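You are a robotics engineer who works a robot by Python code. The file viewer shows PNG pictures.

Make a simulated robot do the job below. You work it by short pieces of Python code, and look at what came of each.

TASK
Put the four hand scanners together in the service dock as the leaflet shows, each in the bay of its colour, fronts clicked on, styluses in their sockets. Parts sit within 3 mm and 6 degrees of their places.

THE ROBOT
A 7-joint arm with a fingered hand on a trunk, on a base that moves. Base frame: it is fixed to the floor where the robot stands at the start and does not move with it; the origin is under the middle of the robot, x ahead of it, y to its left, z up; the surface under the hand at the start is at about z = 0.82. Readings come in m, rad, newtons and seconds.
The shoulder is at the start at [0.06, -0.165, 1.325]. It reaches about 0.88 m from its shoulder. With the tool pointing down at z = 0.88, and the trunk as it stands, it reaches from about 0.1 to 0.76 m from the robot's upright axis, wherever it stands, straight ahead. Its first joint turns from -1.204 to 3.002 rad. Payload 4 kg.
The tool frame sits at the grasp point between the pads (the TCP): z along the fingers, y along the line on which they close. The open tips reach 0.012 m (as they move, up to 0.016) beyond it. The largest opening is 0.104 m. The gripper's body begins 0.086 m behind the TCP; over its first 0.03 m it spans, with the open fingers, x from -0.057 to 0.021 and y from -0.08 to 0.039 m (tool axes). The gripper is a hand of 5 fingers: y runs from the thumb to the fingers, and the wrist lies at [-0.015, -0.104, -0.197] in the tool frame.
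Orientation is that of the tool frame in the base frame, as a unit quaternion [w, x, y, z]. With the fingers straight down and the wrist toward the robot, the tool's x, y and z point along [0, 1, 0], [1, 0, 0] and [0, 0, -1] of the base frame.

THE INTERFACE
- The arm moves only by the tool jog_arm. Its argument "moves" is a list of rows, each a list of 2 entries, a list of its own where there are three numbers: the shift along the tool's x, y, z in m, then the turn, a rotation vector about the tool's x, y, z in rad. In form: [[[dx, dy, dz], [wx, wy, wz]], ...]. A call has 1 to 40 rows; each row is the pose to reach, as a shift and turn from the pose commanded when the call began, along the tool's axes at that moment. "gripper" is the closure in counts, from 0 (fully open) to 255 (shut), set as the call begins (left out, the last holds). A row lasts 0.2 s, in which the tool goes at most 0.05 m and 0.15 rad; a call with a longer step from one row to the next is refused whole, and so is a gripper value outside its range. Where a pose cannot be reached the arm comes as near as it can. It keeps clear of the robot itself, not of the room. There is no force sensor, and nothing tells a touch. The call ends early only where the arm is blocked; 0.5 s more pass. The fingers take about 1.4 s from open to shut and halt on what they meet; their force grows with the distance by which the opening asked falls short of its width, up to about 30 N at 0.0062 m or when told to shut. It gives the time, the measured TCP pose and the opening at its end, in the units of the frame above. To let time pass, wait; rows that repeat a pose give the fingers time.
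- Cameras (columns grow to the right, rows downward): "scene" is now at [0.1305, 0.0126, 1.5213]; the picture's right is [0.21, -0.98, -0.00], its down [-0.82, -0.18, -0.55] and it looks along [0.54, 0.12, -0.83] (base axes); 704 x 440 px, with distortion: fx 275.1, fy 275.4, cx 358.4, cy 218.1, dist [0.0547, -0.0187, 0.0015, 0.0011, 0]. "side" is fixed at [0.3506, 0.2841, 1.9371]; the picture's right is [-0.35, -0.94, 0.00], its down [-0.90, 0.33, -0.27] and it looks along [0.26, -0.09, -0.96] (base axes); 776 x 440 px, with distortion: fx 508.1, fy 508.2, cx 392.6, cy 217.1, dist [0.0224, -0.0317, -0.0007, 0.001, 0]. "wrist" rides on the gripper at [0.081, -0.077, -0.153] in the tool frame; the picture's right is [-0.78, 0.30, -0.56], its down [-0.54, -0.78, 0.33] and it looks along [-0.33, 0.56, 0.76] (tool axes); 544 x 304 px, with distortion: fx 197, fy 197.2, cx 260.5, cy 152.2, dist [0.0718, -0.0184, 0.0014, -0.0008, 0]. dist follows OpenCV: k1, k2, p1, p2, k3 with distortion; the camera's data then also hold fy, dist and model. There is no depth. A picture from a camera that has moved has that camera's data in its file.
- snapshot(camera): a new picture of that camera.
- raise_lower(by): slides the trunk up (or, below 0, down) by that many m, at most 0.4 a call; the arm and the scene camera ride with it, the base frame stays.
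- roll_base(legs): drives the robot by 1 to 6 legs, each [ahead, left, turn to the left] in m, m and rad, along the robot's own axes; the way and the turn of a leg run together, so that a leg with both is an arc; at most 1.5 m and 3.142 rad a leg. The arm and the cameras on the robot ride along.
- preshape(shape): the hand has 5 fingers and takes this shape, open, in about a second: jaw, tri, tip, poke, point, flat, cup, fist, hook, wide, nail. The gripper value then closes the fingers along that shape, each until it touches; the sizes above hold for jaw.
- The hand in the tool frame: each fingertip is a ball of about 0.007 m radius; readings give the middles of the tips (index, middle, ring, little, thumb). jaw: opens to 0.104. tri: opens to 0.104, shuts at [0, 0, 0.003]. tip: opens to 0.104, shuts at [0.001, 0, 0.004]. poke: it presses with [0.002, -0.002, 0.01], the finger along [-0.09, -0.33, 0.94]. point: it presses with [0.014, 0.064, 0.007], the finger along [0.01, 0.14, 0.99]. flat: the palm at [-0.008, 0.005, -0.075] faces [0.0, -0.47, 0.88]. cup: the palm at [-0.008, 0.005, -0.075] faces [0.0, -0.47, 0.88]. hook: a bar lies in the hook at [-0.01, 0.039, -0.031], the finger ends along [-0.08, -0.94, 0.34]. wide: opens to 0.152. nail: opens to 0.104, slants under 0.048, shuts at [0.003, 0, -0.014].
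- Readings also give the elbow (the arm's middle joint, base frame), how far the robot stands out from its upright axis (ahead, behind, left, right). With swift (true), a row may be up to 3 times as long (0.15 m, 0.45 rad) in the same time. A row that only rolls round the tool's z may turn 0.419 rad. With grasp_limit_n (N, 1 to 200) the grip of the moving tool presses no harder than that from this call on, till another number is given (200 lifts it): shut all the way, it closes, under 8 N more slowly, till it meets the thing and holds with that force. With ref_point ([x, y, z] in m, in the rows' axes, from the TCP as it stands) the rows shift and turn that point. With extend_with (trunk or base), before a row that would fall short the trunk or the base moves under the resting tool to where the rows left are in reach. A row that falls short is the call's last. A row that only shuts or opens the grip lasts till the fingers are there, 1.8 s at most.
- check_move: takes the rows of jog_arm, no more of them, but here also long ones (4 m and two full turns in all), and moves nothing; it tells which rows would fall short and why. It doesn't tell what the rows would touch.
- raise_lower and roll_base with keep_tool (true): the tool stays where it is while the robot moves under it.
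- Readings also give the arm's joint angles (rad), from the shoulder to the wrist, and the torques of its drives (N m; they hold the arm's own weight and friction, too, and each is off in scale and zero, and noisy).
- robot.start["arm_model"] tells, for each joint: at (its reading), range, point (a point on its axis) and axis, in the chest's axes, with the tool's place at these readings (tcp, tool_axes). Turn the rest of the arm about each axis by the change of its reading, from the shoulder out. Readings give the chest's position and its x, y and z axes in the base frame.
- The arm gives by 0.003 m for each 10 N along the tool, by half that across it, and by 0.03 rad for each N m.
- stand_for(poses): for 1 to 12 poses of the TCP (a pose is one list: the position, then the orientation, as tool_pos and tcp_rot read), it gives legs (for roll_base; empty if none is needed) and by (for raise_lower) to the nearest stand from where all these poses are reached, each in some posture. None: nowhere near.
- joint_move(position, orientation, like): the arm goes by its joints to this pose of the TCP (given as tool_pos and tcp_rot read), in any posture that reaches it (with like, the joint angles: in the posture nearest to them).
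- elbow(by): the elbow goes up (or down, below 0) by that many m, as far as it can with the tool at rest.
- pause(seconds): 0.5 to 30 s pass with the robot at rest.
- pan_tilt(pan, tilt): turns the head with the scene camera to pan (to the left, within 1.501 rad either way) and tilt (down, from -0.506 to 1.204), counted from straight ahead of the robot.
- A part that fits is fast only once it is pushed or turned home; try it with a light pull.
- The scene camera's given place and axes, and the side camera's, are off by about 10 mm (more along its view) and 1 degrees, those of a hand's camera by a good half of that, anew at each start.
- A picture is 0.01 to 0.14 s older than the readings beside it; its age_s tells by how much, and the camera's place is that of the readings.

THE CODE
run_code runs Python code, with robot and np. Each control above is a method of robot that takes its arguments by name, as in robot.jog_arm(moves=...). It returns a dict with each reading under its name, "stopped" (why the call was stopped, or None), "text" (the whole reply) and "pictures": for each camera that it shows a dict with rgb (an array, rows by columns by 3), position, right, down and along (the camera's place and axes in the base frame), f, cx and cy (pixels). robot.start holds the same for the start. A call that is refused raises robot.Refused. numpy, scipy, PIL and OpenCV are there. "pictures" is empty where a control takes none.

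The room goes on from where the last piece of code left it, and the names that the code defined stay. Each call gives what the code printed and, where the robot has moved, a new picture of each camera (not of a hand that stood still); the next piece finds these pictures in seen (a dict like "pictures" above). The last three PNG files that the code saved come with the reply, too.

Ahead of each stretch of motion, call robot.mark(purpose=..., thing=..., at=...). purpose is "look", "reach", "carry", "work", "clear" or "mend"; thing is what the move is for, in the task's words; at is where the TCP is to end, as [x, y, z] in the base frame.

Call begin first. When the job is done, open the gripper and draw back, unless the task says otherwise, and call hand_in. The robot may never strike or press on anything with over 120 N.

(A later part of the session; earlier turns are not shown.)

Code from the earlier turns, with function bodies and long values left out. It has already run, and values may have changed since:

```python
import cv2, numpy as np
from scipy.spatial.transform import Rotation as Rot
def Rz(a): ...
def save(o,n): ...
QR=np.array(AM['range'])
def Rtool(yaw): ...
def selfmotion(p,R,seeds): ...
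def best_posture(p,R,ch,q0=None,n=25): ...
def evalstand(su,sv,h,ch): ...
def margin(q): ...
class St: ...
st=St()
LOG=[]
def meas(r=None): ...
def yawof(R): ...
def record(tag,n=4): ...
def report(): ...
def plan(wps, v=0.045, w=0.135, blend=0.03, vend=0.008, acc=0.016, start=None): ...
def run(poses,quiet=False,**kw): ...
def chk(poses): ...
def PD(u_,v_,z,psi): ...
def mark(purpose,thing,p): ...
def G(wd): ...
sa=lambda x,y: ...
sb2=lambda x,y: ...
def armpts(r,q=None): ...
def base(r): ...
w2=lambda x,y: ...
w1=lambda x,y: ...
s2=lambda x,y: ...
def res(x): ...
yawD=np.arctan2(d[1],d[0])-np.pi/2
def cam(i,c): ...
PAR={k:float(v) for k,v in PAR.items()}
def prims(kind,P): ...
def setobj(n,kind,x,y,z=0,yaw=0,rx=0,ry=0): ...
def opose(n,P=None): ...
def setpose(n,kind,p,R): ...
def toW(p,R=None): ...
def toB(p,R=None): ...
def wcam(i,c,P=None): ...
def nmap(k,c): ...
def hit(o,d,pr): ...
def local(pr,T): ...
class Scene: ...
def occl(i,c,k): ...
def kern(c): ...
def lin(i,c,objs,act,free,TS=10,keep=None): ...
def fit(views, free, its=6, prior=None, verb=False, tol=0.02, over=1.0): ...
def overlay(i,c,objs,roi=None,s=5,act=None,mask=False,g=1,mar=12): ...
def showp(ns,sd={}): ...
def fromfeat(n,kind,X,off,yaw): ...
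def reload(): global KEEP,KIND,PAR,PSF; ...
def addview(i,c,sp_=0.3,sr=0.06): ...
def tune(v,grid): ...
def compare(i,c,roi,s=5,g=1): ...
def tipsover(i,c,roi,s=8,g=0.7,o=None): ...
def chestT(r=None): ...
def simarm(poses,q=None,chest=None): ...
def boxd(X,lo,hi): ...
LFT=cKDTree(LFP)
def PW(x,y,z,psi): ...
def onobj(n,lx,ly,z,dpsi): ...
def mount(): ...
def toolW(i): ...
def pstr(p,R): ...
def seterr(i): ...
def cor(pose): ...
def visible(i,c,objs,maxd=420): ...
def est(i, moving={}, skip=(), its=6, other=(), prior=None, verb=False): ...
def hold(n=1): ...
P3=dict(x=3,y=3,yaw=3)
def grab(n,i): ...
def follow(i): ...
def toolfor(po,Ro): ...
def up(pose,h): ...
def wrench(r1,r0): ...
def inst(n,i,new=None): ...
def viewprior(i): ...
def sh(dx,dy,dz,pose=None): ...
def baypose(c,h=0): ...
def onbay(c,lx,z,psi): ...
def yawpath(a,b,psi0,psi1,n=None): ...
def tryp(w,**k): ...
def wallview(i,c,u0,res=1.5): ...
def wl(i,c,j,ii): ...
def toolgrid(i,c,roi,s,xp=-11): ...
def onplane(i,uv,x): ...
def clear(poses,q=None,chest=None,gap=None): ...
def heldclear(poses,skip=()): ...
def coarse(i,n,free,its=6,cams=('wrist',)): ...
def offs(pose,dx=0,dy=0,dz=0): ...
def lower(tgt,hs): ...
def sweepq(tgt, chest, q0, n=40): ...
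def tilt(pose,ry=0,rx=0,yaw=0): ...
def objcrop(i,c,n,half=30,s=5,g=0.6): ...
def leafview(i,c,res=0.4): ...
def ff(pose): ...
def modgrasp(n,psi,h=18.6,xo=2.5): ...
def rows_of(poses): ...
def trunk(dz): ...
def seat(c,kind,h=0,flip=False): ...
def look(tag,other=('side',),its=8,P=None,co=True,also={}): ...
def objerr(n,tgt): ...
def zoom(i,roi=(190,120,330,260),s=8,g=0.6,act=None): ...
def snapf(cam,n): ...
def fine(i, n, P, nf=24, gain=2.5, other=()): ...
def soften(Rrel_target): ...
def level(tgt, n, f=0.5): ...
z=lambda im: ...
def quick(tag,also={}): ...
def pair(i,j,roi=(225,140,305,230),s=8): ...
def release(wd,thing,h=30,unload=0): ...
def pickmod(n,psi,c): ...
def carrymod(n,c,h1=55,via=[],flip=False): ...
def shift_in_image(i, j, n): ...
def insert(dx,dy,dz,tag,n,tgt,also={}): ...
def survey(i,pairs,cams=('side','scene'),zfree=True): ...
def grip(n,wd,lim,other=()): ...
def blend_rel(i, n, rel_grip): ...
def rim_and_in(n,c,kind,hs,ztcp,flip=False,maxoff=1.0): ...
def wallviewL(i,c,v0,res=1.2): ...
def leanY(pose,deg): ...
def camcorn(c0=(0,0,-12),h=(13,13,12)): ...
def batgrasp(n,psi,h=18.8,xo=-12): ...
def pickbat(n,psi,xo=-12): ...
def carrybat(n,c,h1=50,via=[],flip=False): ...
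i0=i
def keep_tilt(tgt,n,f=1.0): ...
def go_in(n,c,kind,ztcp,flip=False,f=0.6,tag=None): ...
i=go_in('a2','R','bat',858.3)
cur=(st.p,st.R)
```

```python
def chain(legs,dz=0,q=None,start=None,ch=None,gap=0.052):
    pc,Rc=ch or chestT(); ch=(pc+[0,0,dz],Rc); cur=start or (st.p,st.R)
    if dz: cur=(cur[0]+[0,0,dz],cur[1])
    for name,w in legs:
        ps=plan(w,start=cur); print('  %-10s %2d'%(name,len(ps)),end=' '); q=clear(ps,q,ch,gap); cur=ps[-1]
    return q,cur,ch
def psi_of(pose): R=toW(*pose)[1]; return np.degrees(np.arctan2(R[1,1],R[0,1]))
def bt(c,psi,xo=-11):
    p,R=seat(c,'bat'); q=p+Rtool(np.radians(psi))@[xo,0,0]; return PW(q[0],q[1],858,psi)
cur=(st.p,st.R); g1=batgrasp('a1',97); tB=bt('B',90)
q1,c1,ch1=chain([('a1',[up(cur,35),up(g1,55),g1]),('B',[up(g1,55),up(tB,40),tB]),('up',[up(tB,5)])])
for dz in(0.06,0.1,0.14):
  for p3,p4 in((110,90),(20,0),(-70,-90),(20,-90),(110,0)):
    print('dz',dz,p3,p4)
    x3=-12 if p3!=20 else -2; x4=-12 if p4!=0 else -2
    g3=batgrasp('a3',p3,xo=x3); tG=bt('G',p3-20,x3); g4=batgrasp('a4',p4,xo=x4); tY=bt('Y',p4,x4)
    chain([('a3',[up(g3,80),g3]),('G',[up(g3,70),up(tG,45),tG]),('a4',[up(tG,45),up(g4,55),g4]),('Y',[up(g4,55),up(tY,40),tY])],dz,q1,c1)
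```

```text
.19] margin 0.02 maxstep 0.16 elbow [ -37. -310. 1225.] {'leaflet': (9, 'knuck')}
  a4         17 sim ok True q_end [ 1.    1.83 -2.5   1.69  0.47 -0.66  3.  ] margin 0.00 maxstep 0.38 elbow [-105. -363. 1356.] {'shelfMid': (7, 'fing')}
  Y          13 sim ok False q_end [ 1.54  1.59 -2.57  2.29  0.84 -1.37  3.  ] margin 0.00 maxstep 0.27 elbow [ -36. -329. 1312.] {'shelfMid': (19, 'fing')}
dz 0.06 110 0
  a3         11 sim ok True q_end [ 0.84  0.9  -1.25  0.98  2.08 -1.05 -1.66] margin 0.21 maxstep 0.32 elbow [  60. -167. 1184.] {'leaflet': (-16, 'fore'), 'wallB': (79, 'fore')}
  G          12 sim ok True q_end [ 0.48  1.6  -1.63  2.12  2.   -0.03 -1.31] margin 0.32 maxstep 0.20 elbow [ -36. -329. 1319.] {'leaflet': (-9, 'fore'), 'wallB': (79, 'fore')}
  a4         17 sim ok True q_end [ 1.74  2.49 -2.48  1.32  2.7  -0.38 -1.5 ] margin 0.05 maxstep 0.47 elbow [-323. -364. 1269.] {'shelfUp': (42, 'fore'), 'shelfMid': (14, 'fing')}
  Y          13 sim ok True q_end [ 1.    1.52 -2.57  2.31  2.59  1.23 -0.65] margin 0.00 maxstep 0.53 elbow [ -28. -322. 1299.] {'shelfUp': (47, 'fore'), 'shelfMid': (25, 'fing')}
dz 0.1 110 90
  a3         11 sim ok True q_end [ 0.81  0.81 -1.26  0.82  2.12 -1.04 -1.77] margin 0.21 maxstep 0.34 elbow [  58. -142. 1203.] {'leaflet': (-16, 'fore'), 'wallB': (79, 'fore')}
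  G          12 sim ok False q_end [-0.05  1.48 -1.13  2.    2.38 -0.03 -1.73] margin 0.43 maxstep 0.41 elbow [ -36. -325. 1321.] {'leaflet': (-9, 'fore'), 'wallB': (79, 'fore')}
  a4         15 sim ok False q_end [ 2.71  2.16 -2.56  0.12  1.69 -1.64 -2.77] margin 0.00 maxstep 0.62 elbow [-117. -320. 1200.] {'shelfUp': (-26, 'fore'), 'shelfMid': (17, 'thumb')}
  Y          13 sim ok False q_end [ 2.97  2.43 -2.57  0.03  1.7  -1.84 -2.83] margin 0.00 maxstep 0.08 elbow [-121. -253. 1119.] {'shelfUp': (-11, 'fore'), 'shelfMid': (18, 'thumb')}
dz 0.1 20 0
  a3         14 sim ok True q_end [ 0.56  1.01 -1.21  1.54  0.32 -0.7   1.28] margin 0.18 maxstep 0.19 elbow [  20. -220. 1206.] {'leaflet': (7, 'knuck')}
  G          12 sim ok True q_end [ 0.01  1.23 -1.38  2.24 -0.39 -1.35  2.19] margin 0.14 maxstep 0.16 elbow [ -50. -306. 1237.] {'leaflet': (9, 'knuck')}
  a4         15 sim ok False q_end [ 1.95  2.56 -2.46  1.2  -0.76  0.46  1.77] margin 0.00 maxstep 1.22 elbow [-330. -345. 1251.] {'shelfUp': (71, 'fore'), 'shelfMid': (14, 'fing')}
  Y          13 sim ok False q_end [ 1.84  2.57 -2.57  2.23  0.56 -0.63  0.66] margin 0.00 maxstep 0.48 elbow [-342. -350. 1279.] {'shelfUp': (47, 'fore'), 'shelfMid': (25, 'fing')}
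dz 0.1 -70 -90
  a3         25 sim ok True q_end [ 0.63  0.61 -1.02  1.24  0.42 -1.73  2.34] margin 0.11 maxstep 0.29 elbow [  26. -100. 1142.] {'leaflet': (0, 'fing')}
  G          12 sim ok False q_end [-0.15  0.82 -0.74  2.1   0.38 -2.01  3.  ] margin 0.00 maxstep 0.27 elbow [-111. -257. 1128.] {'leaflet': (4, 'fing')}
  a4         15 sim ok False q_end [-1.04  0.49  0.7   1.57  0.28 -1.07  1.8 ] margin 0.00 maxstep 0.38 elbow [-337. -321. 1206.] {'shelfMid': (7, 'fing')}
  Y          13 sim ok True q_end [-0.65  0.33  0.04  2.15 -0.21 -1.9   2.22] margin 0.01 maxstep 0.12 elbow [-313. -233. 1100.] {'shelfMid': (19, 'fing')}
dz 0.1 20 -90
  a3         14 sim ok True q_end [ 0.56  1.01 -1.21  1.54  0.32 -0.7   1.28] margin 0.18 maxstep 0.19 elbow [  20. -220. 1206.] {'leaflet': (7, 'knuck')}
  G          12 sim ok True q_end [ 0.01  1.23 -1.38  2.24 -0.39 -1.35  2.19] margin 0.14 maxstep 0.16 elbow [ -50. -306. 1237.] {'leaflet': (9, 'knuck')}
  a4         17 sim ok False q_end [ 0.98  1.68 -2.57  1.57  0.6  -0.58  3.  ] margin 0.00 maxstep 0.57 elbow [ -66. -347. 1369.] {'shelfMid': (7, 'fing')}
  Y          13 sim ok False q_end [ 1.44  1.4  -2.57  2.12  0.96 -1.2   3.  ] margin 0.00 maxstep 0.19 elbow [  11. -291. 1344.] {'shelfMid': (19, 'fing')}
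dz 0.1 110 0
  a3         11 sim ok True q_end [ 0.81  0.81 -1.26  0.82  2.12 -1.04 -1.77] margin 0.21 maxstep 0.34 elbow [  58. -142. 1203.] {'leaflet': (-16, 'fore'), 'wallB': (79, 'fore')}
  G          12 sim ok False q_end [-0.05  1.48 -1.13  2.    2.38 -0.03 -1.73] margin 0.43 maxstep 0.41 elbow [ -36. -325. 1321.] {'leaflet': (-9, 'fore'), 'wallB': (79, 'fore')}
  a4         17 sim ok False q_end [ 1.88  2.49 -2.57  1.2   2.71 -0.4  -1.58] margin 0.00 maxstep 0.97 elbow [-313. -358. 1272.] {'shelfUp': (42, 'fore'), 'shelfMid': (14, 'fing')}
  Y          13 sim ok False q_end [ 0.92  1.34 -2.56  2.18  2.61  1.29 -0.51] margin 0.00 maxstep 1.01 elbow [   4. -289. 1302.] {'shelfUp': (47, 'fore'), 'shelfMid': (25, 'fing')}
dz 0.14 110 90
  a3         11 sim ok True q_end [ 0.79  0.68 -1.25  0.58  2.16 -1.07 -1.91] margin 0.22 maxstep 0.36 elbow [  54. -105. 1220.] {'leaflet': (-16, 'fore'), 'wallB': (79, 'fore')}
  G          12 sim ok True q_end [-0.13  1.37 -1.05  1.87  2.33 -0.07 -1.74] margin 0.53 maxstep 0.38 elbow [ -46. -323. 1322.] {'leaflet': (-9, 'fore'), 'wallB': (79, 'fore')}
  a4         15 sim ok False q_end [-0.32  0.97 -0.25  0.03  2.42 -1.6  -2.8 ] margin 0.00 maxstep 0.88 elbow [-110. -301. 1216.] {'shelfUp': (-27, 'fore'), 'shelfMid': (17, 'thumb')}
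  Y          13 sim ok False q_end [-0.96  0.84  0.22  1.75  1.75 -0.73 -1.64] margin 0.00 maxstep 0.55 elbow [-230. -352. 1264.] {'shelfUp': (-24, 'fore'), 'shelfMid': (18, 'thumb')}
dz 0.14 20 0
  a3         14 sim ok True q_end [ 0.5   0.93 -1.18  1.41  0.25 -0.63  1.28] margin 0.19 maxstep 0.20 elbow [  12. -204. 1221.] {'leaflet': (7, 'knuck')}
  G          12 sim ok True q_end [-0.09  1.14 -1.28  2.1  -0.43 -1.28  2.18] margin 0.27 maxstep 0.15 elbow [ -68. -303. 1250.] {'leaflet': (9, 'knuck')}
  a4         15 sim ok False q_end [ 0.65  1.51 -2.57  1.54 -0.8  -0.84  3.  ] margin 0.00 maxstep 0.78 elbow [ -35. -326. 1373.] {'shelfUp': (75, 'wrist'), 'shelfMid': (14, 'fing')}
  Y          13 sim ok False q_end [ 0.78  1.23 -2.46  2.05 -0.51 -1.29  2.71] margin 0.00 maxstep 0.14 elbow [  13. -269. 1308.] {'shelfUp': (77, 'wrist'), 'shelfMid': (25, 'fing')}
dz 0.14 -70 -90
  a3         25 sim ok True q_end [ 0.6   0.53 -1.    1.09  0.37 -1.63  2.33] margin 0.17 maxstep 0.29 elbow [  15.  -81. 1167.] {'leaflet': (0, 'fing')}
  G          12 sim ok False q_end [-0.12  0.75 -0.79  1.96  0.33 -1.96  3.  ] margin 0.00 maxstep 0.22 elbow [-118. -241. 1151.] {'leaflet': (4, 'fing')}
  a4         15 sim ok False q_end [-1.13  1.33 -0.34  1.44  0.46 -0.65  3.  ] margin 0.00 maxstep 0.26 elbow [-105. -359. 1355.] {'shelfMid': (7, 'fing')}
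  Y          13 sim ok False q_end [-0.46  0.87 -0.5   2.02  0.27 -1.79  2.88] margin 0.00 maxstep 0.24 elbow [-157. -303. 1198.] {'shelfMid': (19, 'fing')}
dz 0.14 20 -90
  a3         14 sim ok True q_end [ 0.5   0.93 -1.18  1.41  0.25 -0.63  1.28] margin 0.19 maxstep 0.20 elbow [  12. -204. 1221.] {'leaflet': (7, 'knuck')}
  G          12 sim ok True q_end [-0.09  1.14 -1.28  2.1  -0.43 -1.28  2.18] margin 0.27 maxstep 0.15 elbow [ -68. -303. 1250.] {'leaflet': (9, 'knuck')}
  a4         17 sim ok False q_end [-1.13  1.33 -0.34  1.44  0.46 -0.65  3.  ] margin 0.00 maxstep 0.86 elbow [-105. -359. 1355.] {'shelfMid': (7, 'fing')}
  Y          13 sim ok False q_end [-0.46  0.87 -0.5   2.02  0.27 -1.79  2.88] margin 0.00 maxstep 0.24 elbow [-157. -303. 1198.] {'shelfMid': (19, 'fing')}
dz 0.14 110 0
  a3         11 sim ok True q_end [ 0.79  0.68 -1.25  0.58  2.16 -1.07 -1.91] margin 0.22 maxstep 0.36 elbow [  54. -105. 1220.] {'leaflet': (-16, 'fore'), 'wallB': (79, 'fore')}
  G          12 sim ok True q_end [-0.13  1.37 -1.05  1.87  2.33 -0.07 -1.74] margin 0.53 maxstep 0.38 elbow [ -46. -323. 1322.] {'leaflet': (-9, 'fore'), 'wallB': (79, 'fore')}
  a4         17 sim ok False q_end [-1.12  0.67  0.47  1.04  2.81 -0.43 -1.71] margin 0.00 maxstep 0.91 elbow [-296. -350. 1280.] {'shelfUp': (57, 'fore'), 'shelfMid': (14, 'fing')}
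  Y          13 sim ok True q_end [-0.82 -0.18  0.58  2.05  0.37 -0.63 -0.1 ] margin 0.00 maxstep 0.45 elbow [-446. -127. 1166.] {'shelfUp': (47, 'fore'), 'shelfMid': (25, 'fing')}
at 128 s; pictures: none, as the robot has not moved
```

```python
import time,itertools
def chestW(u,v,hd,z):
    p=PW(u,v,z*1000,0)[0]; return p,Rz(np.radians(hd)+yawD)
pc,Rc=chestT(); print(toW(pc), chestW(-360,70,32,1.269)[0],pc)
def score(poses,q,ch,gap=0.055):
    sm=simarm(poses,q,ch); hg=gap*500; cl=(1e9,'')
    for (p,R),(q_,ok,A) in zip(poses,sm):
        for n,(a,b,rr) in {'upper':(A[1],A[3],70),'fore':(A[3],A[5],58)}.items():
            X=a+(b-a)*np.linspace(0,1,8)[:,None]
            for o,d_ in (('leaf',LFT.query(X)[0].min()),('shelf',boxd(X,[-90,-2000,1150],[500,-548,1228]).min()),('sty',boxd(X,[133,-432,820],[147,-266,927]).min()),('wall',(530-X[:,1]).min()),('tab',X[:,2].min()-880)):
                if d_-rr<cl[0]: cl=(d_-rr,o)
    Q=np.array([q]+[a[0] for a in sm])
    ok=all(a[1] for a in sm); mg=np.minimum(Q-QR[:,0],QR[:,1]-Q)[1:].min(); ms=abs(np.diff(Q,axis=0)).max()
    return Q[-1],ok,mg,ms,cl
def fgrasp(n,dpsi,lx=27): return onobj(n,lx,0,13.5,dpsi)
def fplace(c,psi,lx=27): return onbay(c,lx,37.5,psi)
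def ride(pose,ch0,ch1):
    R=ch1[1]@ch0[1].T; return (ch1[0]+R@(pose[0]-ch0[0]),R@pose[1])
def legsfor(opt):
    p3,p4,pG=opt
    g3=batgrasp('a3',p3,xo=-12 if p3!=20 else 0); tG=bt('G',p3-20,-12 if p3!=20 else 0); g4=batgrasp('a4',p4,xo=-12 if p4 else 0); tY=bt('Y',p4,-12 if p4 else 0)
    gG=fgrasp('fG',pG); tg=fplace('G',pG)
    return [('a3',[up(g3,70),g3]),('G',[up(g3,60),up(tG,45),tG]),('a4',[up(tG,45),up(g4,55),g4]),('Y',[up(g4,55),up(tY,40),tY]),('fG',[up(tY,40),up(gG,60),gG]),('Gf',[up(gG,65),up(tg,40),tg])]
def runchain(legs,q,cur,ch,verbose=False):
    res=[]
    for name,w in legs:
        ps=plan(w,start=cur,v=0.06,w=0.2,acc=0.06,vend=0.06); q,ok,mg,ms,cl=score(ps,q,ch); cur=ps[-1]; res.append((name,ok,mg,ms,cl))
        if verbose: print('  ',name,ok,q.round(2),'%.2f %.2f'%(mg,ms),int(cl[0]),cl[1])
        if not ok and not verbose: break
    return q,cur,res
t0=time.time(); out=[]
qs,cs_,_=chain([('up',[up(c1,40)])],0,q1,c1)
for u,v,hd,z in itertools.product((-400,-350),(-30,40,110),(-35,-20,-5),(1.27,1.35)):
    ch=chestW(u,v,hd,z)
    for opt in((20,0,-90),):
        q,cur,res=runchain(legsfor(opt),qs,ride(cs_,chestT(),ch),ch)
        out.append((u,v,hd,z,opt,len([r for r in res if r[1]]),round(min(r[2] for r in res),2),round(max(r[3] for r in res),2),int(min(r[4][0] for r in res))))
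print(time.time()-t0)
for o in out: print(o)
```

```text
[-356.89311686   61.50327009 1269.1       ] [0.2161025  0.40013325 1.269     ] [0.2166 0.3911 1.2691]
  up          3 sim ok True q_end [ 0.62  1.63 -1.42  2.44  0.96 -0.4  -0.03] margin 0.08 maxstep 0.08 elbow [ -37. -330. 1270.] {}
9.231083631515503
(-400, -30, -35, 1.27, (20, 0, -90), 0, np.float64(0.0), np.float64(0.33), 82)
(-400, -30, -35, 1.35, (20, 0, -90), 0, np.float64(0.0), np.float64(0.39), 74)
(-400, -30, -20, 1.27, (20, 0, -90), 6, np.float64(0.0), np.float64(0.34), 46)
(-400, -30, -20, 1.35, (20, 0, -90), 0, np.float64(0.0), np.float64(0.41), 102)
(-400, -30, -5, 1.27, (20, 0, -90), 5, np.float64(0.0), np.float64(0.39), 46)
(-400, -30, -5, 1.35, (20, 0, -90), 6, np.float64(0.0), np.float64(0.37), 46)
(-400, 40, -35, 1.27, (20, 0, -90), 0, np.float64(0.0), np.float64(0.32), 88)
(-400, 40, -35, 1.35, (20, 0, -90), 0, np.float64(0.0), np.float64(0.36), 93)
(-400, 40, -20, 1.27, (20, 0, -90), 6, np.float64(0.0), np.float64(0.34), 46)
(-400, 40, -20, 1.35, (20, 0, -90), 6, np.float64(0.0), np.float64(0.49), 46)
(-400, 40, -5, 1.27, (20, 0, -90), 6, np.float64(0.0), np.float64(0.7), 46)
(-400, 40, -5, 1.35, (20, 0, -90), 6, np.float64(0.0), np.float64(1.02), 45)
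(-400, 110, -35, 1.27, (20, 0, -90), 6, np.float64(0.0), np.float64(0.36), 46)
(-400, 110, -35, 1.35, (20, 0, -90), 0, np.float64(0.0), np.float64(0.38), 102)
(-400, 110, -20, 1.27, (20, 0, -90), 6, np.float64(0.0), np.float64(0.35), 46)
(-400, 110, -20, 1.35, (20, 0, -90), 6, np.float64(0.0), np.float64(0.59), 46)
(-400, 110, -5, 1.27, (20, 0, -90), 6, np.float64(0.0), np.float64(0.85), 46)
(-400, 110, -5, 1.35, (20, 0, -90), 6, np.float64(0.0), np.float64(1.32), 46)
(-350, -30, -35, 1.27, (20, 0, -90), 0, np.float64(0.0), np.float64(0.38), 79)
(-350, -30, -35, 1.35, (20, 0, -90), 0, np.float64(0.0), np.float64(0.4), 77)
(-350, -30, -20, 1.27, (20, 0, -90), 5, np.float64(0.0), np.float64(0.41), 46)
(-350, -30, -20, 1.35, (20, 0, -90), 6, np.float64(0.0), np.float64(0.37), 46)
(-350, -30, -5, 1.27, (20, 0, -90), 2, np.float64(0.0), np.float64(0.31), 46)
(-350, -30, -5, 1.35, (20, 0, -90), 5, np.float64(0.0), np.float64(0.42), 44)
(-350, 40, -35, 1.27, (20, 0, -90), 6, np.float64(0.0), np.float64(0.31), 46)
(-350, 40, -35, 1.35, (20, 0, -90), 0, np.float64(0.0), np.float64(0.3), 99)
(-350, 40, -20, 1.27, (20, 0, -90), 6, np.float64(0.0), np.float64(0.38), 46)
(-350, 40, -20, 1.35, (20, 0, -90), 6, np.float64(0.0), np.float64(0.56), 46)
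(-350, 40, -5, 1.27, (20, 0, -90), 2, np.float64(0.0), np.float64(0.27), 46)
(-350, 40, -5, 1.35, (20, 0, -90), 6, np.float64(0.0), np.float64(1.27), 45)
(-350, 110, -35, 1.27, (20, 0, -90), 6, np.float64(0.0), np.float64(0.35), 46)
(-350, 110, -35, 1.35, (20, 0, -90), 6, np.float64(0.0), np.float64(0.47), 46)
(-350, 110, -20, 1.27, (20, 0, -90), 6, np.float64(0.0), np.float64(0.41), 46)
(-350, 110, -20, 1.35, (20, 0, -90), 6, np.float64(0.0), np.float64(0.7), 46)
(-350, 110, -5, 1.27, (20, 0, -90), 2, np.float64(0.0), np.float64(0.26), 46)
(-350, 110, -5, 1.35, (20, 0, -90), 6, np.float64(0.0), np.float64(0.48), 46)
at 128 s; pictures: none, as the robot has not moved
```

```python
for stand in((-350,110,-20,1.27),(-400,40,-20,1.27),(-350,40,-20,1.27),(-400,-30,-5,1.27),(-380,70,-10,1.21)):
    print(stand); ch=chestW(*stand); runchain(legsfor((20,0,-90)),qs,ride(cs_,chestT(),ch),ch,True)
print(QR.round(2).tolist())
```

```text
(-350, 110, -20, 1.27)
   a3 True [ 0.93  0.12 -1.33  1.25  0.64 -0.91  0.48] 0.10 0.25 99 tab
   G True [ 0.54  0.84 -1.36  2.33  0.11 -1.28  1.14] 0.12 0.24 116 tab
   a4 True [ 0.72  1.34 -1.26  1.38  1.95 -0.45 -0.68] 0.08 0.41 46 shelf
   Y True [ 0.63  1.12 -1.38  2.29  0.24 -0.98  1.11] 0.15 0.39 46 shelf
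   fG True [ 0.73  0.92 -1.1   1.56  0.47 -1.52  1.89] 0.14 0.15 93 tab
   Gf True [ 1.18  0.27 -1.83  1.81  0.94 -1.96  2.86] 0.00 0.36 117 tab
(-400, 40, -20, 1.27)
   a3 True [ 0.99 -0.17 -1.32  0.86  0.67 -0.83  0.41] 0.09 0.25 99 tab
   G True [ 0.65  0.55 -1.43  2.17  0.13 -1.42  1.18] 0.29 0.31 85 tab
   a4 True [ 0.82  1.27 -1.35  1.54  1.44 -0.43 -0.11] 0.22 0.32 46 shelf
   Y True [ 0.7   0.83 -1.4   2.2   0.25 -1.19  1.12] 0.23 0.29 46 shelf
   fG True [ 0.73  0.71 -1.04  1.52  0.36 -1.68  1.89] 0.22 0.14 93 tab
   Gf True [ 1.18  0.02 -1.8   1.54  0.98 -1.95  2.81] 0.00 0.34 117 tab
(-350, 40, -20, 1.27)
   a3 True [ 0.92 -0.03 -1.35  1.17  0.55 -0.94  0.57] 0.08 0.27 99 tab
   G True [ 0.57  0.61 -1.47  2.3   0.03 -1.47  1.21] 0.15 0.25 78 tab
   a4 True [ 0.76  1.39 -1.37  1.64  1.47 -0.34 -0.14] 0.08 0.38 46 shelf
   Y True [ 0.61  0.92 -1.42  2.33  0.14 -1.21  1.18] 0.10 0.34 46 shelf
   fG True [ 0.64  0.83 -1.03  1.7   0.38 -1.69  1.96] 0.10 0.13 93 tab
   Gf True [ 1.21  0.06 -1.88  1.71  1.05 -1.95  2.98] 0.00 0.33 106 shelf
(-400, -30, -5, 1.27)
   a3 True [ 0.97  0.01 -1.28  1.    0.55 -0.91  0.65] 0.10 0.27 78 shelf
   G True [ 0.61  0.56 -1.43  2.21  0.05 -1.6   1.39] 0.25 0.28 77 tab
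   a4 True [ 0.5   1.58 -1.29  1.83  0.64 -0.24  0.89] 0.10 0.25 46 shelf
   Y True [ 0.59  0.87 -1.38  2.31  0.1  -1.39  1.37] 0.11 0.24 46 shelf
   fG True [ 0.54  0.93 -0.94  1.76  0.45 -1.78  2.15] 0.11 0.12 93 tab
   Gf False [ 1.16  0.12 -1.75  1.56  1.07 -1.99  3.  ] 0.00 0.39 58 shelf
(-380, 70, -10, 1.21)
   a3 True [ 1.02  0.23 -1.27  1.34  0.68 -1.03  0.59] 0.10 0.24 91 tab
   G True [ 0.68  0.84 -1.34  2.45  0.23 -1.52  1.29] 0.03 0.24 77 tab
   a4 False [ 0.57  1.63 -1.17  1.64  1.87 -0.35 -0.4 ] 0.00 0.41 46 shelf
   Y True [ 0.55  1.17 -1.15  2.45  0.34 -1.2   1.17] 0.01 0.41 46 shelf
   fG True [ 0.64  1.08 -0.92  1.75  0.56 -1.69  1.95] 0.00 0.14 93 tab
   Gf True [ 1.37  0.32 -1.83  1.87  1.2  -1.96  3.  ] 0.00 0.37 117 tab
[[-1.15, 2.97], [-0.4, 2.57], [-2.57, 2.57], [0.03, 2.51], [-2.86, 2.86], [-2.01, 2.01], [-3.0, 3.0]]
at 128 s; pictures: none, as the robot has not moved
```

```python
def bp(pose,ch,q0=None): return best_posture(ch[1].T@(pose[0]-ch[0]),ch[1].T@pose[1],ch[0][2],q0)
K={'a3':batgrasp('a3',20,xo=0),'G0':up(bt('G',0,0),40),'a4':batgrasp('a4',0,xo=0),'Y0':up(bt('Y',0,0),40),'fG':fgrasp('fG',-90),'Gf':up(fplace('G',-90),40),'fB':fgrasp('fB',90),'fR':fgrasp('fR',90),'fY':fgrasp('fY',90),'Yf':fplace('Y',90),'sR':PW(139,-423,950,0),'kR':PW(100,136,950,0)}
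t0=time.time()
for stand in itertools.product((-340,),(70,130),(-20,-5,10),(1.25,1.31,1.37)):
    ch=chestW(*stand); print(stand,' '.join('%s %.2f'%(k,bp(p,ch)[0]) for k,p in K.items()))
    if time.time()-t0>50: break
print(time.time()-t0)
```

```text
(-340, 70, -20, 1.25) a3 0.48 G0 0.04 a4 0.92 Y0 0.04 fG 0.57 Gf -1.00 fB -1.00 fR -1.00 fY -1.00 Yf 0.75 sR 0.97 kR 0.42
(-340, 70, -20, 1.31) a3 0.44 G0 0.17 a4 1.05 Y0 0.17 fG 0.66 Gf 0.03 fB -1.00 fR -1.00 fY -1.00 Yf 0.82 sR 1.05 kR 0.43
(-340, 70, -20, 1.37) a3 0.37 G0 0.33 a4 0.91 Y0 0.33 fG 0.73 Gf 0.07 fB -1.00 fR -1.00 fY -1.00 Yf 0.91 sR 1.04 kR 0.45
(-340, 70, -5, 1.25) a3 0.68 G0 -1.00 a4 0.83 Y0 -1.00 fG 0.62 Gf -1.00 fB 0.04 fR 0.39 fY -1.00 Yf 0.61 sR 0.91 kR 0.47
(-340, 70, -5, 1.31) a3 0.72 G0 0.08 a4 0.97 Y0 0.08 fG 0.65 Gf -0.76 fB -1.00 fR 0.08 fY -1.00 Yf 0.73 sR 0.98 kR 0.55
(-340, 70, -5, 1.37) a3 0.70 G0 0.25 a4 1.09 Y0 0.25 fG 0.70 Gf 0.02 fB -1.00 fR -1.00 fY -1.00 Yf 0.89 sR 1.09 kR 0.59
(-340, 70, 10, 1.25) a3 0.72 G0 -1.00 a4 0.68 Y0 -1.00 fG 0.59 Gf 0.10 fB 0.40 fR 0.69 fY -1.00 Yf 0.51 sR 0.74 kR 0.32
(-340, 70, 10, 1.31) a3 0.78 G0 -1.00 a4 0.84 Y0 0.03 fG 0.64 Gf -0.79 fB 0.34 fR 0.60 fY -1.00 Yf 0.63 sR 0.83 kR 0.40
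(-340, 70, 10, 1.37) a3 0.86 G0 0.18 a4 1.02 Y0 0.21 fG 0.72 Gf -0.50 fB 0.22 fR 0.29 fY -1.00 Yf 0.79 sR 0.94 kR 0.52
(-340, 130, -20, 1.25) a3 0.60 G0 0.03 a4 0.84 Y0 0.10 fG 0.68 Gf 0.05 fB -1.00 fR -1.00 fY -1.00 Yf 0.80 sR 0.96 kR 0.50
(-340, 130, -20, 1.31) a3 0.57 G0 0.16 a4 0.88 Y0 0.22 fG 0.75 Gf 0.08 fB -1.00 fR -1.00 fY -1.00 Yf 0.89 sR 0.93 kR 0.58
(-340, 130, -20, 1.37) a3 0.50 G0 0.32 a4 0.76 Y0 0.38 fG 0.83 Gf 0.16 fB -1.00 fR -1.00 fY -1.00 Yf 0.95 sR 0.81 kR 0.61
(-340, 130, -5, 1.25) a3 0.71 G0 -1.00 a4 0.89 Y0 -1.00 fG 0.73 Gf -0.72 fB 0.25 fR 0.55 fY -1.00 Yf 0.70 sR 1.04 kR 0.36
(-340, 130, -5, 1.31) a3 0.76 G0 0.07 a4 1.01 Y0 0.14 fG 0.79 Gf 0.03 fB 0.19 fR 0.31 fY -1.00 Yf 0.83 sR 1.07 kR 0.44
(-340, 130, -5, 1.37) a3 0.83 G0 0.24 a4 0.82 Y0 0.31 fG 0.84 Gf 0.08 fB 0.08 fR -1.00 fY -1.00 Yf 0.97 sR 0.95 kR 0.55
(-340, 130, 10, 1.25) a3 0.77 G0 -1.00 a4 0.74 Y0 -1.00 fG 0.72 Gf -0.72 fB 0.57 fR 0.69 fY 0.20 Yf 0.61 sR 0.77 kR 0.21
(-340, 130, 10, 1.31) a3 0.84 G0 -1.00 a4 0.91 Y0 0.10 fG 0.65 Gf -0.58 fB 0.53 fR 0.69 fY 0.16 Yf 0.74 sR 0.72 kR 0.30
(-340, 130, 10, 1.37) a3 0.92 G0 0.19 a4 0.79 Y0 0.27 fG 0.80 Gf 0.05 fB 0.45 fR 0.43 fY 0.06 Yf 0.90 sR 0.29 kR 0.42
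35.26007103919983
at 128 s; pictures: none, as the robot has not moved
```

```python
t0=time.time(); out=[]
for u,v,hd,z in itertools.product((-430,-390),(-60,-10,40),(-15,0,15),(1.27,1.33)):
    ch=chestW(u,v,hd,z)
    for opt in((20,0,90),(20,90,90)):
        q,cur,res=runchain(legsfor(opt),qs,ride(cs_,chestT(),ch),ch)
        if len([r for r in res if r[1]])==6: print((u,v,hd,z),opt,' | '.join('%s %.2f %.2f %d'%(r[0],r[2],r[3],r[4][0]) for r in res))
print(time.time()-t0)
```

```text
(-430, -60, 0, 1.27) (20, 0, 90) a3 0.11 0.28 64 | G 0.31 0.31 82 | a4 0.15 0.23 46 | Y 0.15 0.22 46 | fG 0.17 0.60 -27 | Gf 0.70 0.18 -27
(-430, -60, 0, 1.27) (20, 90, 90) a3 0.11 0.28 64 | G 0.31 0.31 82 | a4 0.19 0.76 -33 | Y 0.55 0.20 -35 | fG 0.56 0.21 -26 | Gf 0.69 0.18 -28
(-430, -60, 0, 1.33) (20, 0, 90) a3 0.13 0.33 66 | G 0.39 0.35 117 | a4 0.28 0.22 46 | Y 0.28 0.22 46 | fG 0.31 0.79 -25 | Gf 0.58 0.18 -25
(-430, -60, 0, 1.33) (20, 90, 90) a3 0.13 0.33 66 | G 0.39 0.35 117 | a4 0.32 0.98 -47 | Y 0.49 0.22 -46 | fG 0.50 0.23 -24 | Gf 0.56 0.18 -25
(-430, -60, 15, 1.27) (20, 0, 90) a3 0.14 0.24 29 | G 0.20 0.26 106 | a4 0.04 0.25 42 | Y 0.05 0.24 42 | fG 0.06 1.22 -27 | Gf 0.45 0.23 -26
(-430, -60, 15, 1.33) (20, 0, 90) a3 0.16 0.26 32 | G 0.33 0.27 117 | a4 0.19 0.30 36 | Y 0.19 0.28 35 | fG 0.21 1.32 -23 | Gf 0.44 0.23 -22
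(-430, -10, -15, 1.27) (20, 0, 90) a3 0.09 0.33 99 | G 0.20 0.36 82 | a4 0.26 0.27 46 | Y 0.27 0.25 46 | fG 0.28 0.55 2 | Gf 0.63 0.18 1
(-430, -10, -15, 1.27) (20, 90, 90) a3 0.09 0.33 99 | G 0.20 0.36 82 | a4 0.29 0.61 -22 | Y 0.56 0.21 -21 | fG 0.64 0.21 2 | Gf 0.64 0.18 1
(-430, -10, 0, 1.27) (20, 0, 90) a3 0.12 0.24 95 | G 0.25 0.28 98 | a4 0.14 0.30 46 | Y 0.15 0.28 46 | fG 0.15 0.68 -6 | Gf 0.69 0.17 -6
(-430, -10, 0, 1.27) (20, 90, 90) a3 0.12 0.24 95 | G 0.25 0.28 98 | a4 0.16 0.77 -31 | Y 0.58 0.20 -30 | fG 0.59 0.20 -5 | Gf 0.68 0.18 -7
(-430, -10, 0, 1.33) (20, 0, 90) a3 0.13 0.27 98 | G 0.38 0.31 117 | a4 0.28 0.25 46 | Y 0.28 0.24 46 | fG 0.29 0.82 -4 | Gf 0.61 0.20 -5
(-430, -10, 0, 1.33) (20, 90, 90) a3 0.13 0.27 98 | G 0.38 0.31 117 | a4 0.30 0.87 -43 | Y 0.49 0.22 -43 | fG 0.51 0.21 -4 | Gf 0.56 0.20 -5
(-430, -10, 15, 1.33) (20, 90, 90) a3 0.16 0.23 69 | G 0.26 0.26 117 | a4 0.20 0.37 -55 | Y 0.58 0.29 -53 | fG 0.59 0.24 -3 | Gf 0.71 0.21 -4
(-430, 40, -15, 1.27) (20, 0, 90) a3 0.10 0.27 99 | G 0.33 0.33 96 | a4 0.26 0.33 46 | Y 0.27 0.30 46 | fG 0.28 0.54 15 | Gf 0.51 0.24 14
(-430, 40, -15, 1.27) (20, 90, 90) a3 0.10 0.27 99 | G 0.33 0.33 96 | a4 0.28 0.65 -19 | Y 0.43 0.29 -19 | fG 0.52 0.26 17 | Gf 0.51 0.24 14
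(-430, 40, 0, 1.27) (20, 0, 90) a3 0.13 0.23 99 | G 0.20 0.27 117 | a4 0.14 0.82 46 | Y 0.16 0.68 46 | fG 0.17 0.67 12 | Gf 0.58 0.21 11
(-430, 40, 0, 1.27) (20, 90, 90) a3 0.13 0.23 99 | G 0.20 0.27 117 | a4 0.16 0.87 -27 | Y 0.52 0.26 -26 | fG 0.59 0.23 13 | Gf 0.59 0.21 11
(-430, 40, 0, 1.33) (20, 0, 90) a3 0.15 0.27 99 | G 0.33 0.29 117 | a4 0.28 1.23 46 | Y 0.29 1.37 46 | fG 0.30 0.77 12 | Gf 0.60 0.27 11
(-430, 40, 0, 1.33) (20, 90, 90) a3 0.15 0.27 99 | G 0.33 0.29 117 | a4 0.29 1.08 -34 | Y 0.52 0.35 -34 | fG 0.55 0.27 12 | Gf 0.58 0.27 9
(-430, 40, 15, 1.27) (20, 0, 90) a3 0.16 0.21 99 | G 0.09 0.24 117 | a4 0.04 0.35 46 | Y 0.07 0.33 46 | fG 0.08 0.35 7 | Gf 0.62 0.24 7
(-430, 40, 15, 1.33) (20, 90, 90) a3 0.18 0.22 99 | G 0.23 0.25 117 | a4 0.19 0.37 -40 | Y 0.64 0.30 -40 | fG 0.65 0.25 8 | Gf 0.73 0.24 5
(-390, -60, -15, 1.27) (20, 0, 90) a3 0.08 0.29 93 | G 0.17 0.32 59 | a4 0.15 0.21 46 | Y 0.16 0.19 46 | fG 0.19 0.54 -26 | Gf 0.75 0.17 -27
(-390, -60, -15, 1.27) (20, 90, 90) a3 0.08 0.29 93 | G 0.17 0.32 59 | a4 0.20 0.67 -27 | Y 0.56 0.19 -30 | fG 0.57 0.20 -26 | Gf 0.74 0.17 -28
(-390, -60, 0, 1.27) (20, 0, 90) a3 0.10 0.28 37 | G 0.23 0.26 70 | a4 0.04 0.25 46 | Y 0.04 0.25 46 | fG 0.07 0.66 -35 | Gf 0.59 0.20 -35
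(-390, -60, 0, 1.27) (20, 90, 90) a3 0.10 0.28 37 | G 0.23 0.26 70 | a4 0.08 0.86 -38 | Y 0.42 0.23 -41 | fG 0.43 0.24 -34 | Gf 0.59 0.20 -35
(-390, -60, 0, 1.33) (20, 0, 90) a3 0.12 0.28 38 | G 0.36 0.28 110 | a4 0.19 0.25 42 | Y 0.19 0.24 42 | fG 0.22 0.87 -32 | Gf 0.58 0.22 -31
(-390, -60, 0, 1.33) (20, 90, 90) a3 0.12 0.28 38 | G 0.36 0.28 110 | a4 0.23 1.08 -51 | Y 0.48 0.27 -50 | fG 0.49 0.28 -31 | Gf 0.56 0.23 -31
(-390, -60, 15, 1.33) (20, 90, 90) a3 0.14 0.28 6 | G 0.25 0.24 114 | a4 0.14 0.38 -58 | Y 0.43 0.36 -58 | fG 0.44 0.32 -28 | Gf 0.48 0.28 -28
(-390, -10, -15, 1.27) (20, 0, 90) a3 0.08 0.26 99 | G 0.27 0.29 71 | a4 0.15 0.30 46 | Y 0.16 0.27 46 | fG 0.17 0.57 -7 | Gf 0.69 0.17 -7
(-390, -10, -15, 1.27) (20, 90, 90) a3 0.08 0.26 99 | G 0.27 0.29 71 | a4 0.18 0.64 -25 | Y 0.58 0.19 -25 | fG 0.59 0.19 -6 | Gf 0.70 0.17 -8
(-390, -10, -15, 1.33) (20, 0, 90) a3 0.10 0.28 99 | G 0.27 0.32 111 | a4 0.29 0.31 46 | Y 0.29 0.29 46 | fG 0.30 0.67 -7 | Gf 0.66 0.19 -6
(-390, -10, -15, 1.33) (20, 90, 90) a3 0.10 0.28 99 | G 0.27 0.32 111 | a4 0.31 0.78 -40 | Y 0.59 0.21 -39 | fG 0.59 0.20 -6 | Gf 0.62 0.19 -7
(-390, -10, 0, 1.27) (20, 0, 90) a3 0.11 0.27 70 | G 0.15 0.25 90 | a4 0.04 0.28 46 | Y 0.04 0.27 46 | fG 0.05 0.75 -14 | Gf 0.60 0.20 -14
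(-390, -10, 0, 1.27) (20, 90, 90) a3 0.11 0.27 70 | G 0.15 0.25 90 | a4 0.06 0.84 -37 | Y 0.45 0.23 -36 | fG 0.46 0.22 -13 | Gf 0.60 0.20 -14
(-390, -10, 0, 1.33) (20, 0, 90) a3 0.13 0.28 73 | G 0.29 0.26 117 | a4 0.19 0.53 46 | Y 0.19 0.43 46 | fG 0.20 0.87 -10 | Gf 0.63 0.20 -10
(-390, -10, 0, 1.33) (20, 90, 90) a3 0.13 0.28 73 | G 0.29 0.26 117 | a4 0.20 1.02 -48 | Y 0.46 0.24 -48 | fG 0.49 0.24 -10 | Gf 0.55 0.22 -11
(-390, -10, 15, 1.33) (20, 0, 90) a3 0.16 0.28 47 | G 0.18 0.23 112 | a4 0.00 0.66 38 | Y 0.12 0.37 43 | fG 0.12 0.32 -10 | Gf 0.58 0.27 -9
(-390, -10, 15, 1.33) (20, 90, 90) a3 0.16 0.28 47 | G 0.18 0.23 112 | a4 0.05 0.54 -58 | Y 0.09 0.43 -58 | fG 0.16 0.32 -8 | Gf 0.02 0.33 -9
(-390, 40, -15, 1.27) (20, 0, 90) a3 0.10 0.25 99 | G 0.22 0.28 89 | a4 0.15 0.38 46 | Y 0.16 0.34 46 | fG 0.17 0.57 11 | Gf 0.57 0.20 11
(-390, 40, -15, 1.27) (20, 90, 90) a3 0.10 0.25 99 | G 0.22 0.28 89 | a4 0.17 0.69 -23 | Y 0.49 0.25 -22 | fG 0.58 0.22 13 | Gf 0.58 0.20 10
(-390, 40, -15, 1.33) (20, 0, 90) a3 0.11 0.27 99 | G 0.35 0.30 117 | a4 0.28 0.49 46 | Y 0.30 0.48 46 | fG 0.31 0.76 9 | Gf 0.61 0.26 8
(-390, 40, -15, 1.33) (20, 90, 90) a3 0.11 0.27 99 | G 0.35 0.30 117 | a4 0.30 0.83 -34 | Y 0.57 0.31 -33 | fG 0.59 0.26 10 | Gf 0.64 0.26 8
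(-390, 40, 0, 1.27) (20, 0, 90) a3 0.12 0.24 99 | G 0.10 0.24 117 | a4 0.04 0.25 46 | Y 0.06 0.23 46 | fG 0.06 0.79 6 | Gf 0.61 0.19 5
(-390, 40, 0, 1.27) (20, 90, 90) a3 0.12 0.24 99 | G 0.10 0.24 117 | a4 0.05 1.04 -33 | Y 0.50 0.23 -32 | fG 0.51 0.21 7 | Gf 0.61 0.19 5
(-390, 40, 0, 1.33) (20, 0, 90) a3 0.14 0.25 99 | G 0.24 0.25 117 | a4 0.18 1.15 46 | Y 0.20 0.78 46 | fG 0.00 1.56 2 | Gf 0.20 0.21 2
(-390, 40, 0, 1.33) (20, 90, 90) a3 0.14 0.25 99 | G 0.24 0.25 117 | a4 0.20 1.28 -41 | Y 0.48 0.26 -40 | fG 0.53 0.23 5 | Gf 0.57 0.21 4
(-390, 40, 15, 1.33) (20, 90, 90) a3 0.16 0.25 91 | G 0.14 0.22 117 | a4 0.00 0.95 -44 | Y 0.00 0.43 -44 | fG 0.00 0.36 4 | Gf 0.00 0.39 2
15.10510802268982
at 128 s; pictures: none, as the robot has not moved
```

```python
t0=time.time()
for u,v,hd,z in itertools.product((-450,-410,-370),(70,110),(-35,-25,-15),(1.21,1.27)):
    ch=chestW(u,v,hd,z)
    for opt in((20,0,90),):
        q,cur,res=runchain(legsfor(opt),qs,ride(cs_,chestT(),ch),ch)
        if len([r for r in res if r[1]])==6: print((u,v,hd,z),' | '.join('%s %.2f %.2f %d'%(r[0],r[2],r[3],r[4][0]) for r in res))
print(time.time()-t0)
```

```text
(-450, 70, -15, 1.21) a3 0.10 0.26 99 | G 0.29 0.33 77 | a4 0.24 0.27 46 | Y 0.26 0.26 46 | fG 0.27 0.49 18 | Gf 0.32 0.30 16
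(-410, 70, -25, 1.21) a3 0.07 0.26 89 | G 0.25 0.31 57 | a4 0.20 0.25 46 | Y 0.22 0.24 46 | fG 0.23 0.46 18 | Gf 0.33 0.27 16
(-410, 70, -15, 1.21) a3 0.09 0.23 99 | G 0.16 0.27 70 | a4 0.11 0.30 46 | Y 0.13 0.29 46 | fG 0.14 0.50 18 | Gf 0.37 0.23 16
(-410, 70, -15, 1.27) a3 0.11 0.25 99 | G 0.26 0.29 105 | a4 0.21 0.37 46 | Y 0.23 0.34 46 | fG 0.24 0.58 18 | Gf 0.47 0.27 16
(-410, 110, -15, 1.21) a3 0.10 0.22 99 | G 0.15 0.26 89 | a4 0.11 0.32 46 | Y 0.17 0.30 46 | fG 0.18 0.51 18 | Gf 0.28 0.32 16
(-370, 70, -35, 1.21) a3 0.05 0.24 73 | G 0.12 0.29 41 | a4 0.17 0.24 46 | Y 0.19 0.23 46 | fG 0.21 0.44 18 | Gf 0.33 0.27 16
(-370, 70, -25, 1.21) a3 0.07 0.23 86 | G 0.13 0.26 50 | a4 0.08 0.27 46 | Y 0.10 0.26 46 | fG 0.11 0.48 18 | Gf 0.38 0.22 16
(-370, 70, -25, 1.27) a3 0.08 0.24 99 | G 0.23 0.28 86 | a4 0.18 0.32 46 | Y 0.21 0.31 46 | fG 0.21 0.54 17 | Gf 0.49 0.25 16
(-370, 70, -15, 1.27) a3 0.10 0.24 99 | G 0.15 0.25 102 | a4 0.10 0.44 46 | Y 0.13 0.40 46 | fG 0.14 0.61 15 | Gf 0.53 0.22 14
(-370, 110, -25, 1.21) a3 0.08 0.23 93 | G 0.12 0.26 68 | a4 0.08 0.28 46 | Y 0.14 0.26 46 | fG 0.15 0.48 18 | Gf 0.29 0.29 16
(-370, 110, -15, 1.27) a3 0.11 0.23 99 | G 0.13 0.24 117 | a4 0.10 0.46 46 | Y 0.17 0.43 46 | fG 0.18 0.64 18 | Gf 0.42 0.29 16
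7.956487417221069
at 128 s; pictures: none, as the robot has not moved
```

```python
g_=batgrasp('a1',PAR['a1.yaw']+90); cur=(st.p,st.R)
ps=tryp([up(cur,36),ff(up(g_,55)),ff(up(g_,24))],blend=0.03,acc=0.014,vend=0.006)
release(0.052,'battery',unload=0.5)
setpose('a2','bat',*seat('R','bat'))
mark('reach','battery',g_[0]); cur=(st.p,st.R)
run(plan([up(cur,36),ff(up(g_,55)),ff(up(g_,24))],blend=0.03,acc=0.014,vend=0.006))
i=look('over a1',also={'a1':P3})
survey(i,[('a2','R','bat')]); save(zoom(i),'a.png')
```

```text
sim ok True q_end [ 1.08  0.41 -1.21  0.87  1.64 -0.94 -0.92] margin 0.16 maxstep 0.23 elbow [  82.    9. 1126.] {}
13 every row is in reach

t=132.3 stopped None | dock [248.7 361.3 863.8] yaw 96.61 err mm [ 3.4 -0.3 -1.3] rot err deg [ 0.02  0.47 -0.16] gap 0.051
  q [1.073, 0.421, -1.19, 0.89, 1.621, -0.948, -0.899] tau [18.15, 0.4, 3.78, 2.68, 0.3, 0.58, -0.04] elbow [0.085 0.006 1.123]
fit [7.3] step 0.01 view corr [-0.38 -1.62 -0.46  0.42  0.05 -0.04] | tool [247.37 361.29 863.56] yaw 96.49 tilt [0.53 0.49]
a1       x 234.16(0.06) y 360.44(0.06) z 0.00 yaw 6.63(0.12) rx 0.00 ry 0.00
arm err [ 2.16 -0.32 -1.55] [ 0.53  0.5  -0.27]
[10.2, 7.7]
a2 R [ 0.5  -0.6   2.29] yaw 0.84 sd z 0.52
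at 132 s; pictures: scene, wrist, side, a.png
```

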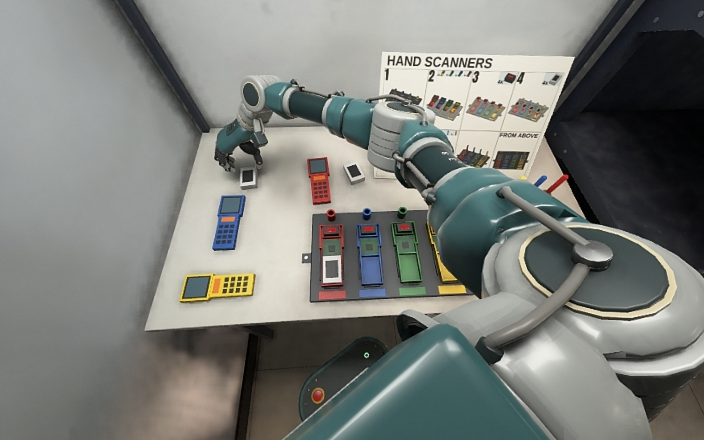

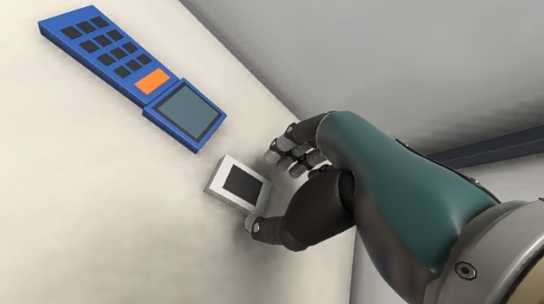

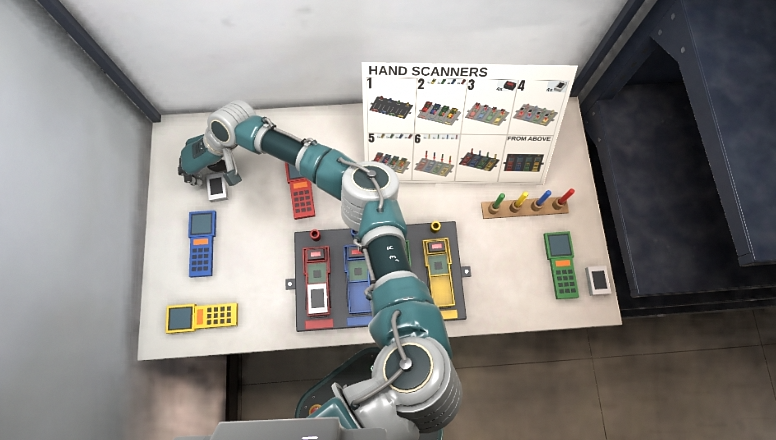

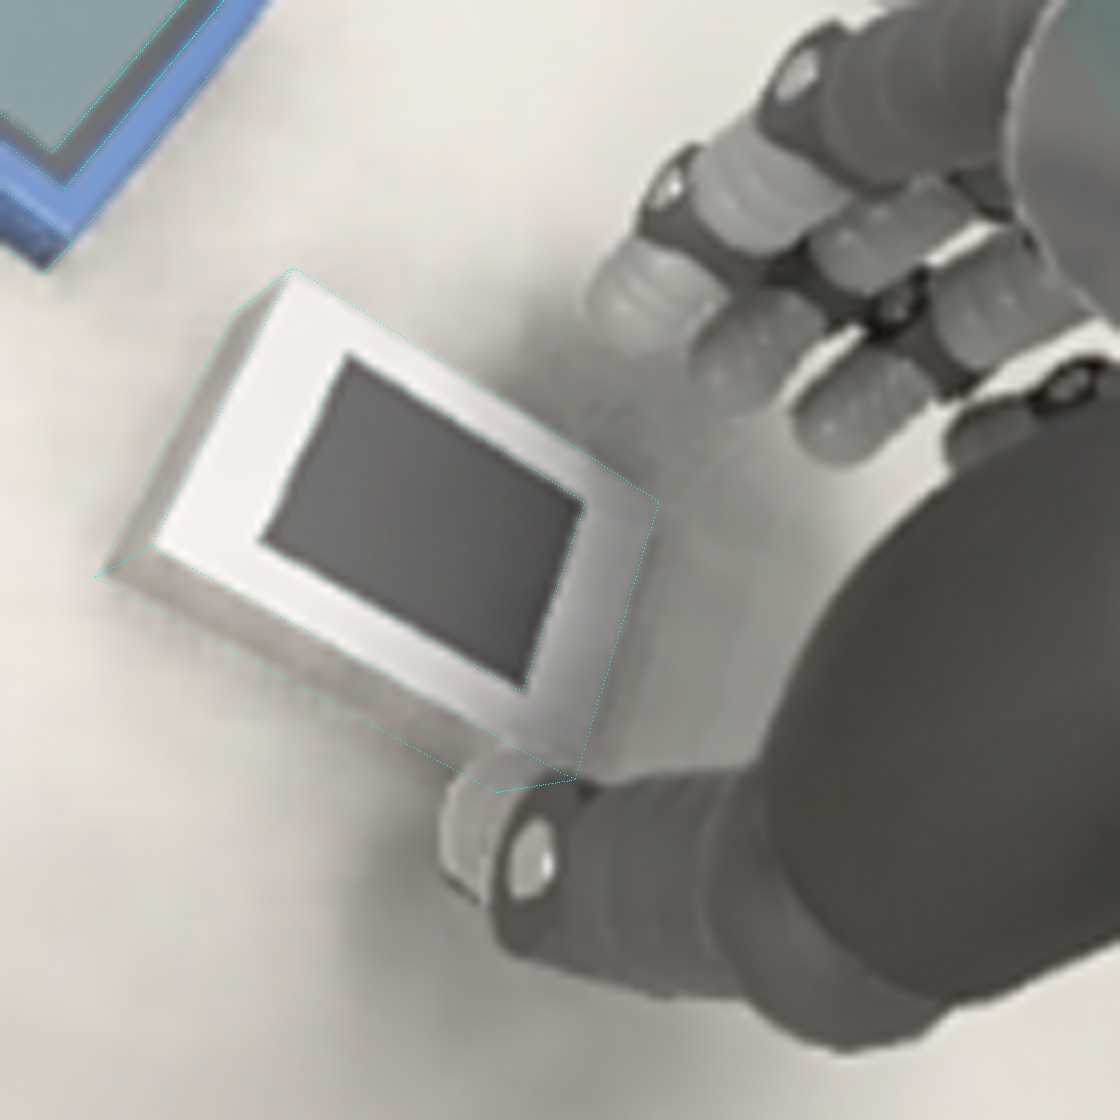

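```python
i=pickbat('a1',PAR['a1.yaw']+90)
ps,tg=carrybat('a1','B',h1=55); save(zoom(i),'a.png')
```

```text
t=133.3 stopped None | dock [246.8 361.6 840.8] yaw 96.49 err mm [ 2.9 -0.5 -0.6] rot err deg [ 0.08  0.4  -0.41] gap 0.051
  q [1.047, 0.387, -1.187, 0.836, 1.613, -0.923, -0.937] tau [17.65, 0.41, 3.52, 3.08, 0.28, 0.53, -0.01] elbow [0.077 0.013 1.114]
t=134.6 stopped None | dock [246.9 361.7 840.8] yaw 96.49 err mm [ 2.9 -0.5 -0.6] rot err deg [ 0.08  0.4  -0.41] gap 0.0369
  q [1.047, 0.389, -1.189, 0.836, 1.611, -0.923, -0.937] tau [17.59, 0.71, 3.6, 3.08, 0.35, 0.51, -0.04] elbow [0.077 0.013 1.114]
[[0.0054, 0.0253, 0.0042], [-0.0106, 0.0257, 0.0041], [-0.0268, 0.0194, 0.0001], [-0.0426, 0.0239, -0.0118], [0.0001, -0.0253, 0.0026]]
fit [7.0] step 0.10 view corr [-0.5  -0.67 -0.62  0.29 -0.03 -0.06] | tool [245.35 363.15 840.45] yaw 96.44 tilt [-0.02  0.02]
a1       x 234.04(0.05) y 362.33(0.07) z 0.00 yaw 6.76(0.13) rx 0.00 ry 0.00
fit [7.0] step 0.03 view corr [-0.41 -0.71 -0.71  0.32 -0.01 -0.05] | tool [245.35 363.2  840.36] yaw 96.45 tilt [0.   0.04]
a1       x 234.10(0.08) y 362.48(0.15) z -0.29(0.26) yaw 6.74(0.13) rx 0.00 ry 0.00
in hand [11.25  0.55 19.66] [ 0.29 -0.04 -0.01]
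sim ok True q_end [ 0.53  1.57 -1.42  2.37  0.82 -0.35  0.04] margin 0.10 maxstep 0.23 elbow [ -28. -321. 1254.] {}
15 every row is in reach

held {'dock': 16.5, 'bB': 6.2, 'fB': 21.3, 'a2': 21.5, 'm1': 22.4}
at 135 s; pictures: scene, wrist, side, a.png
```

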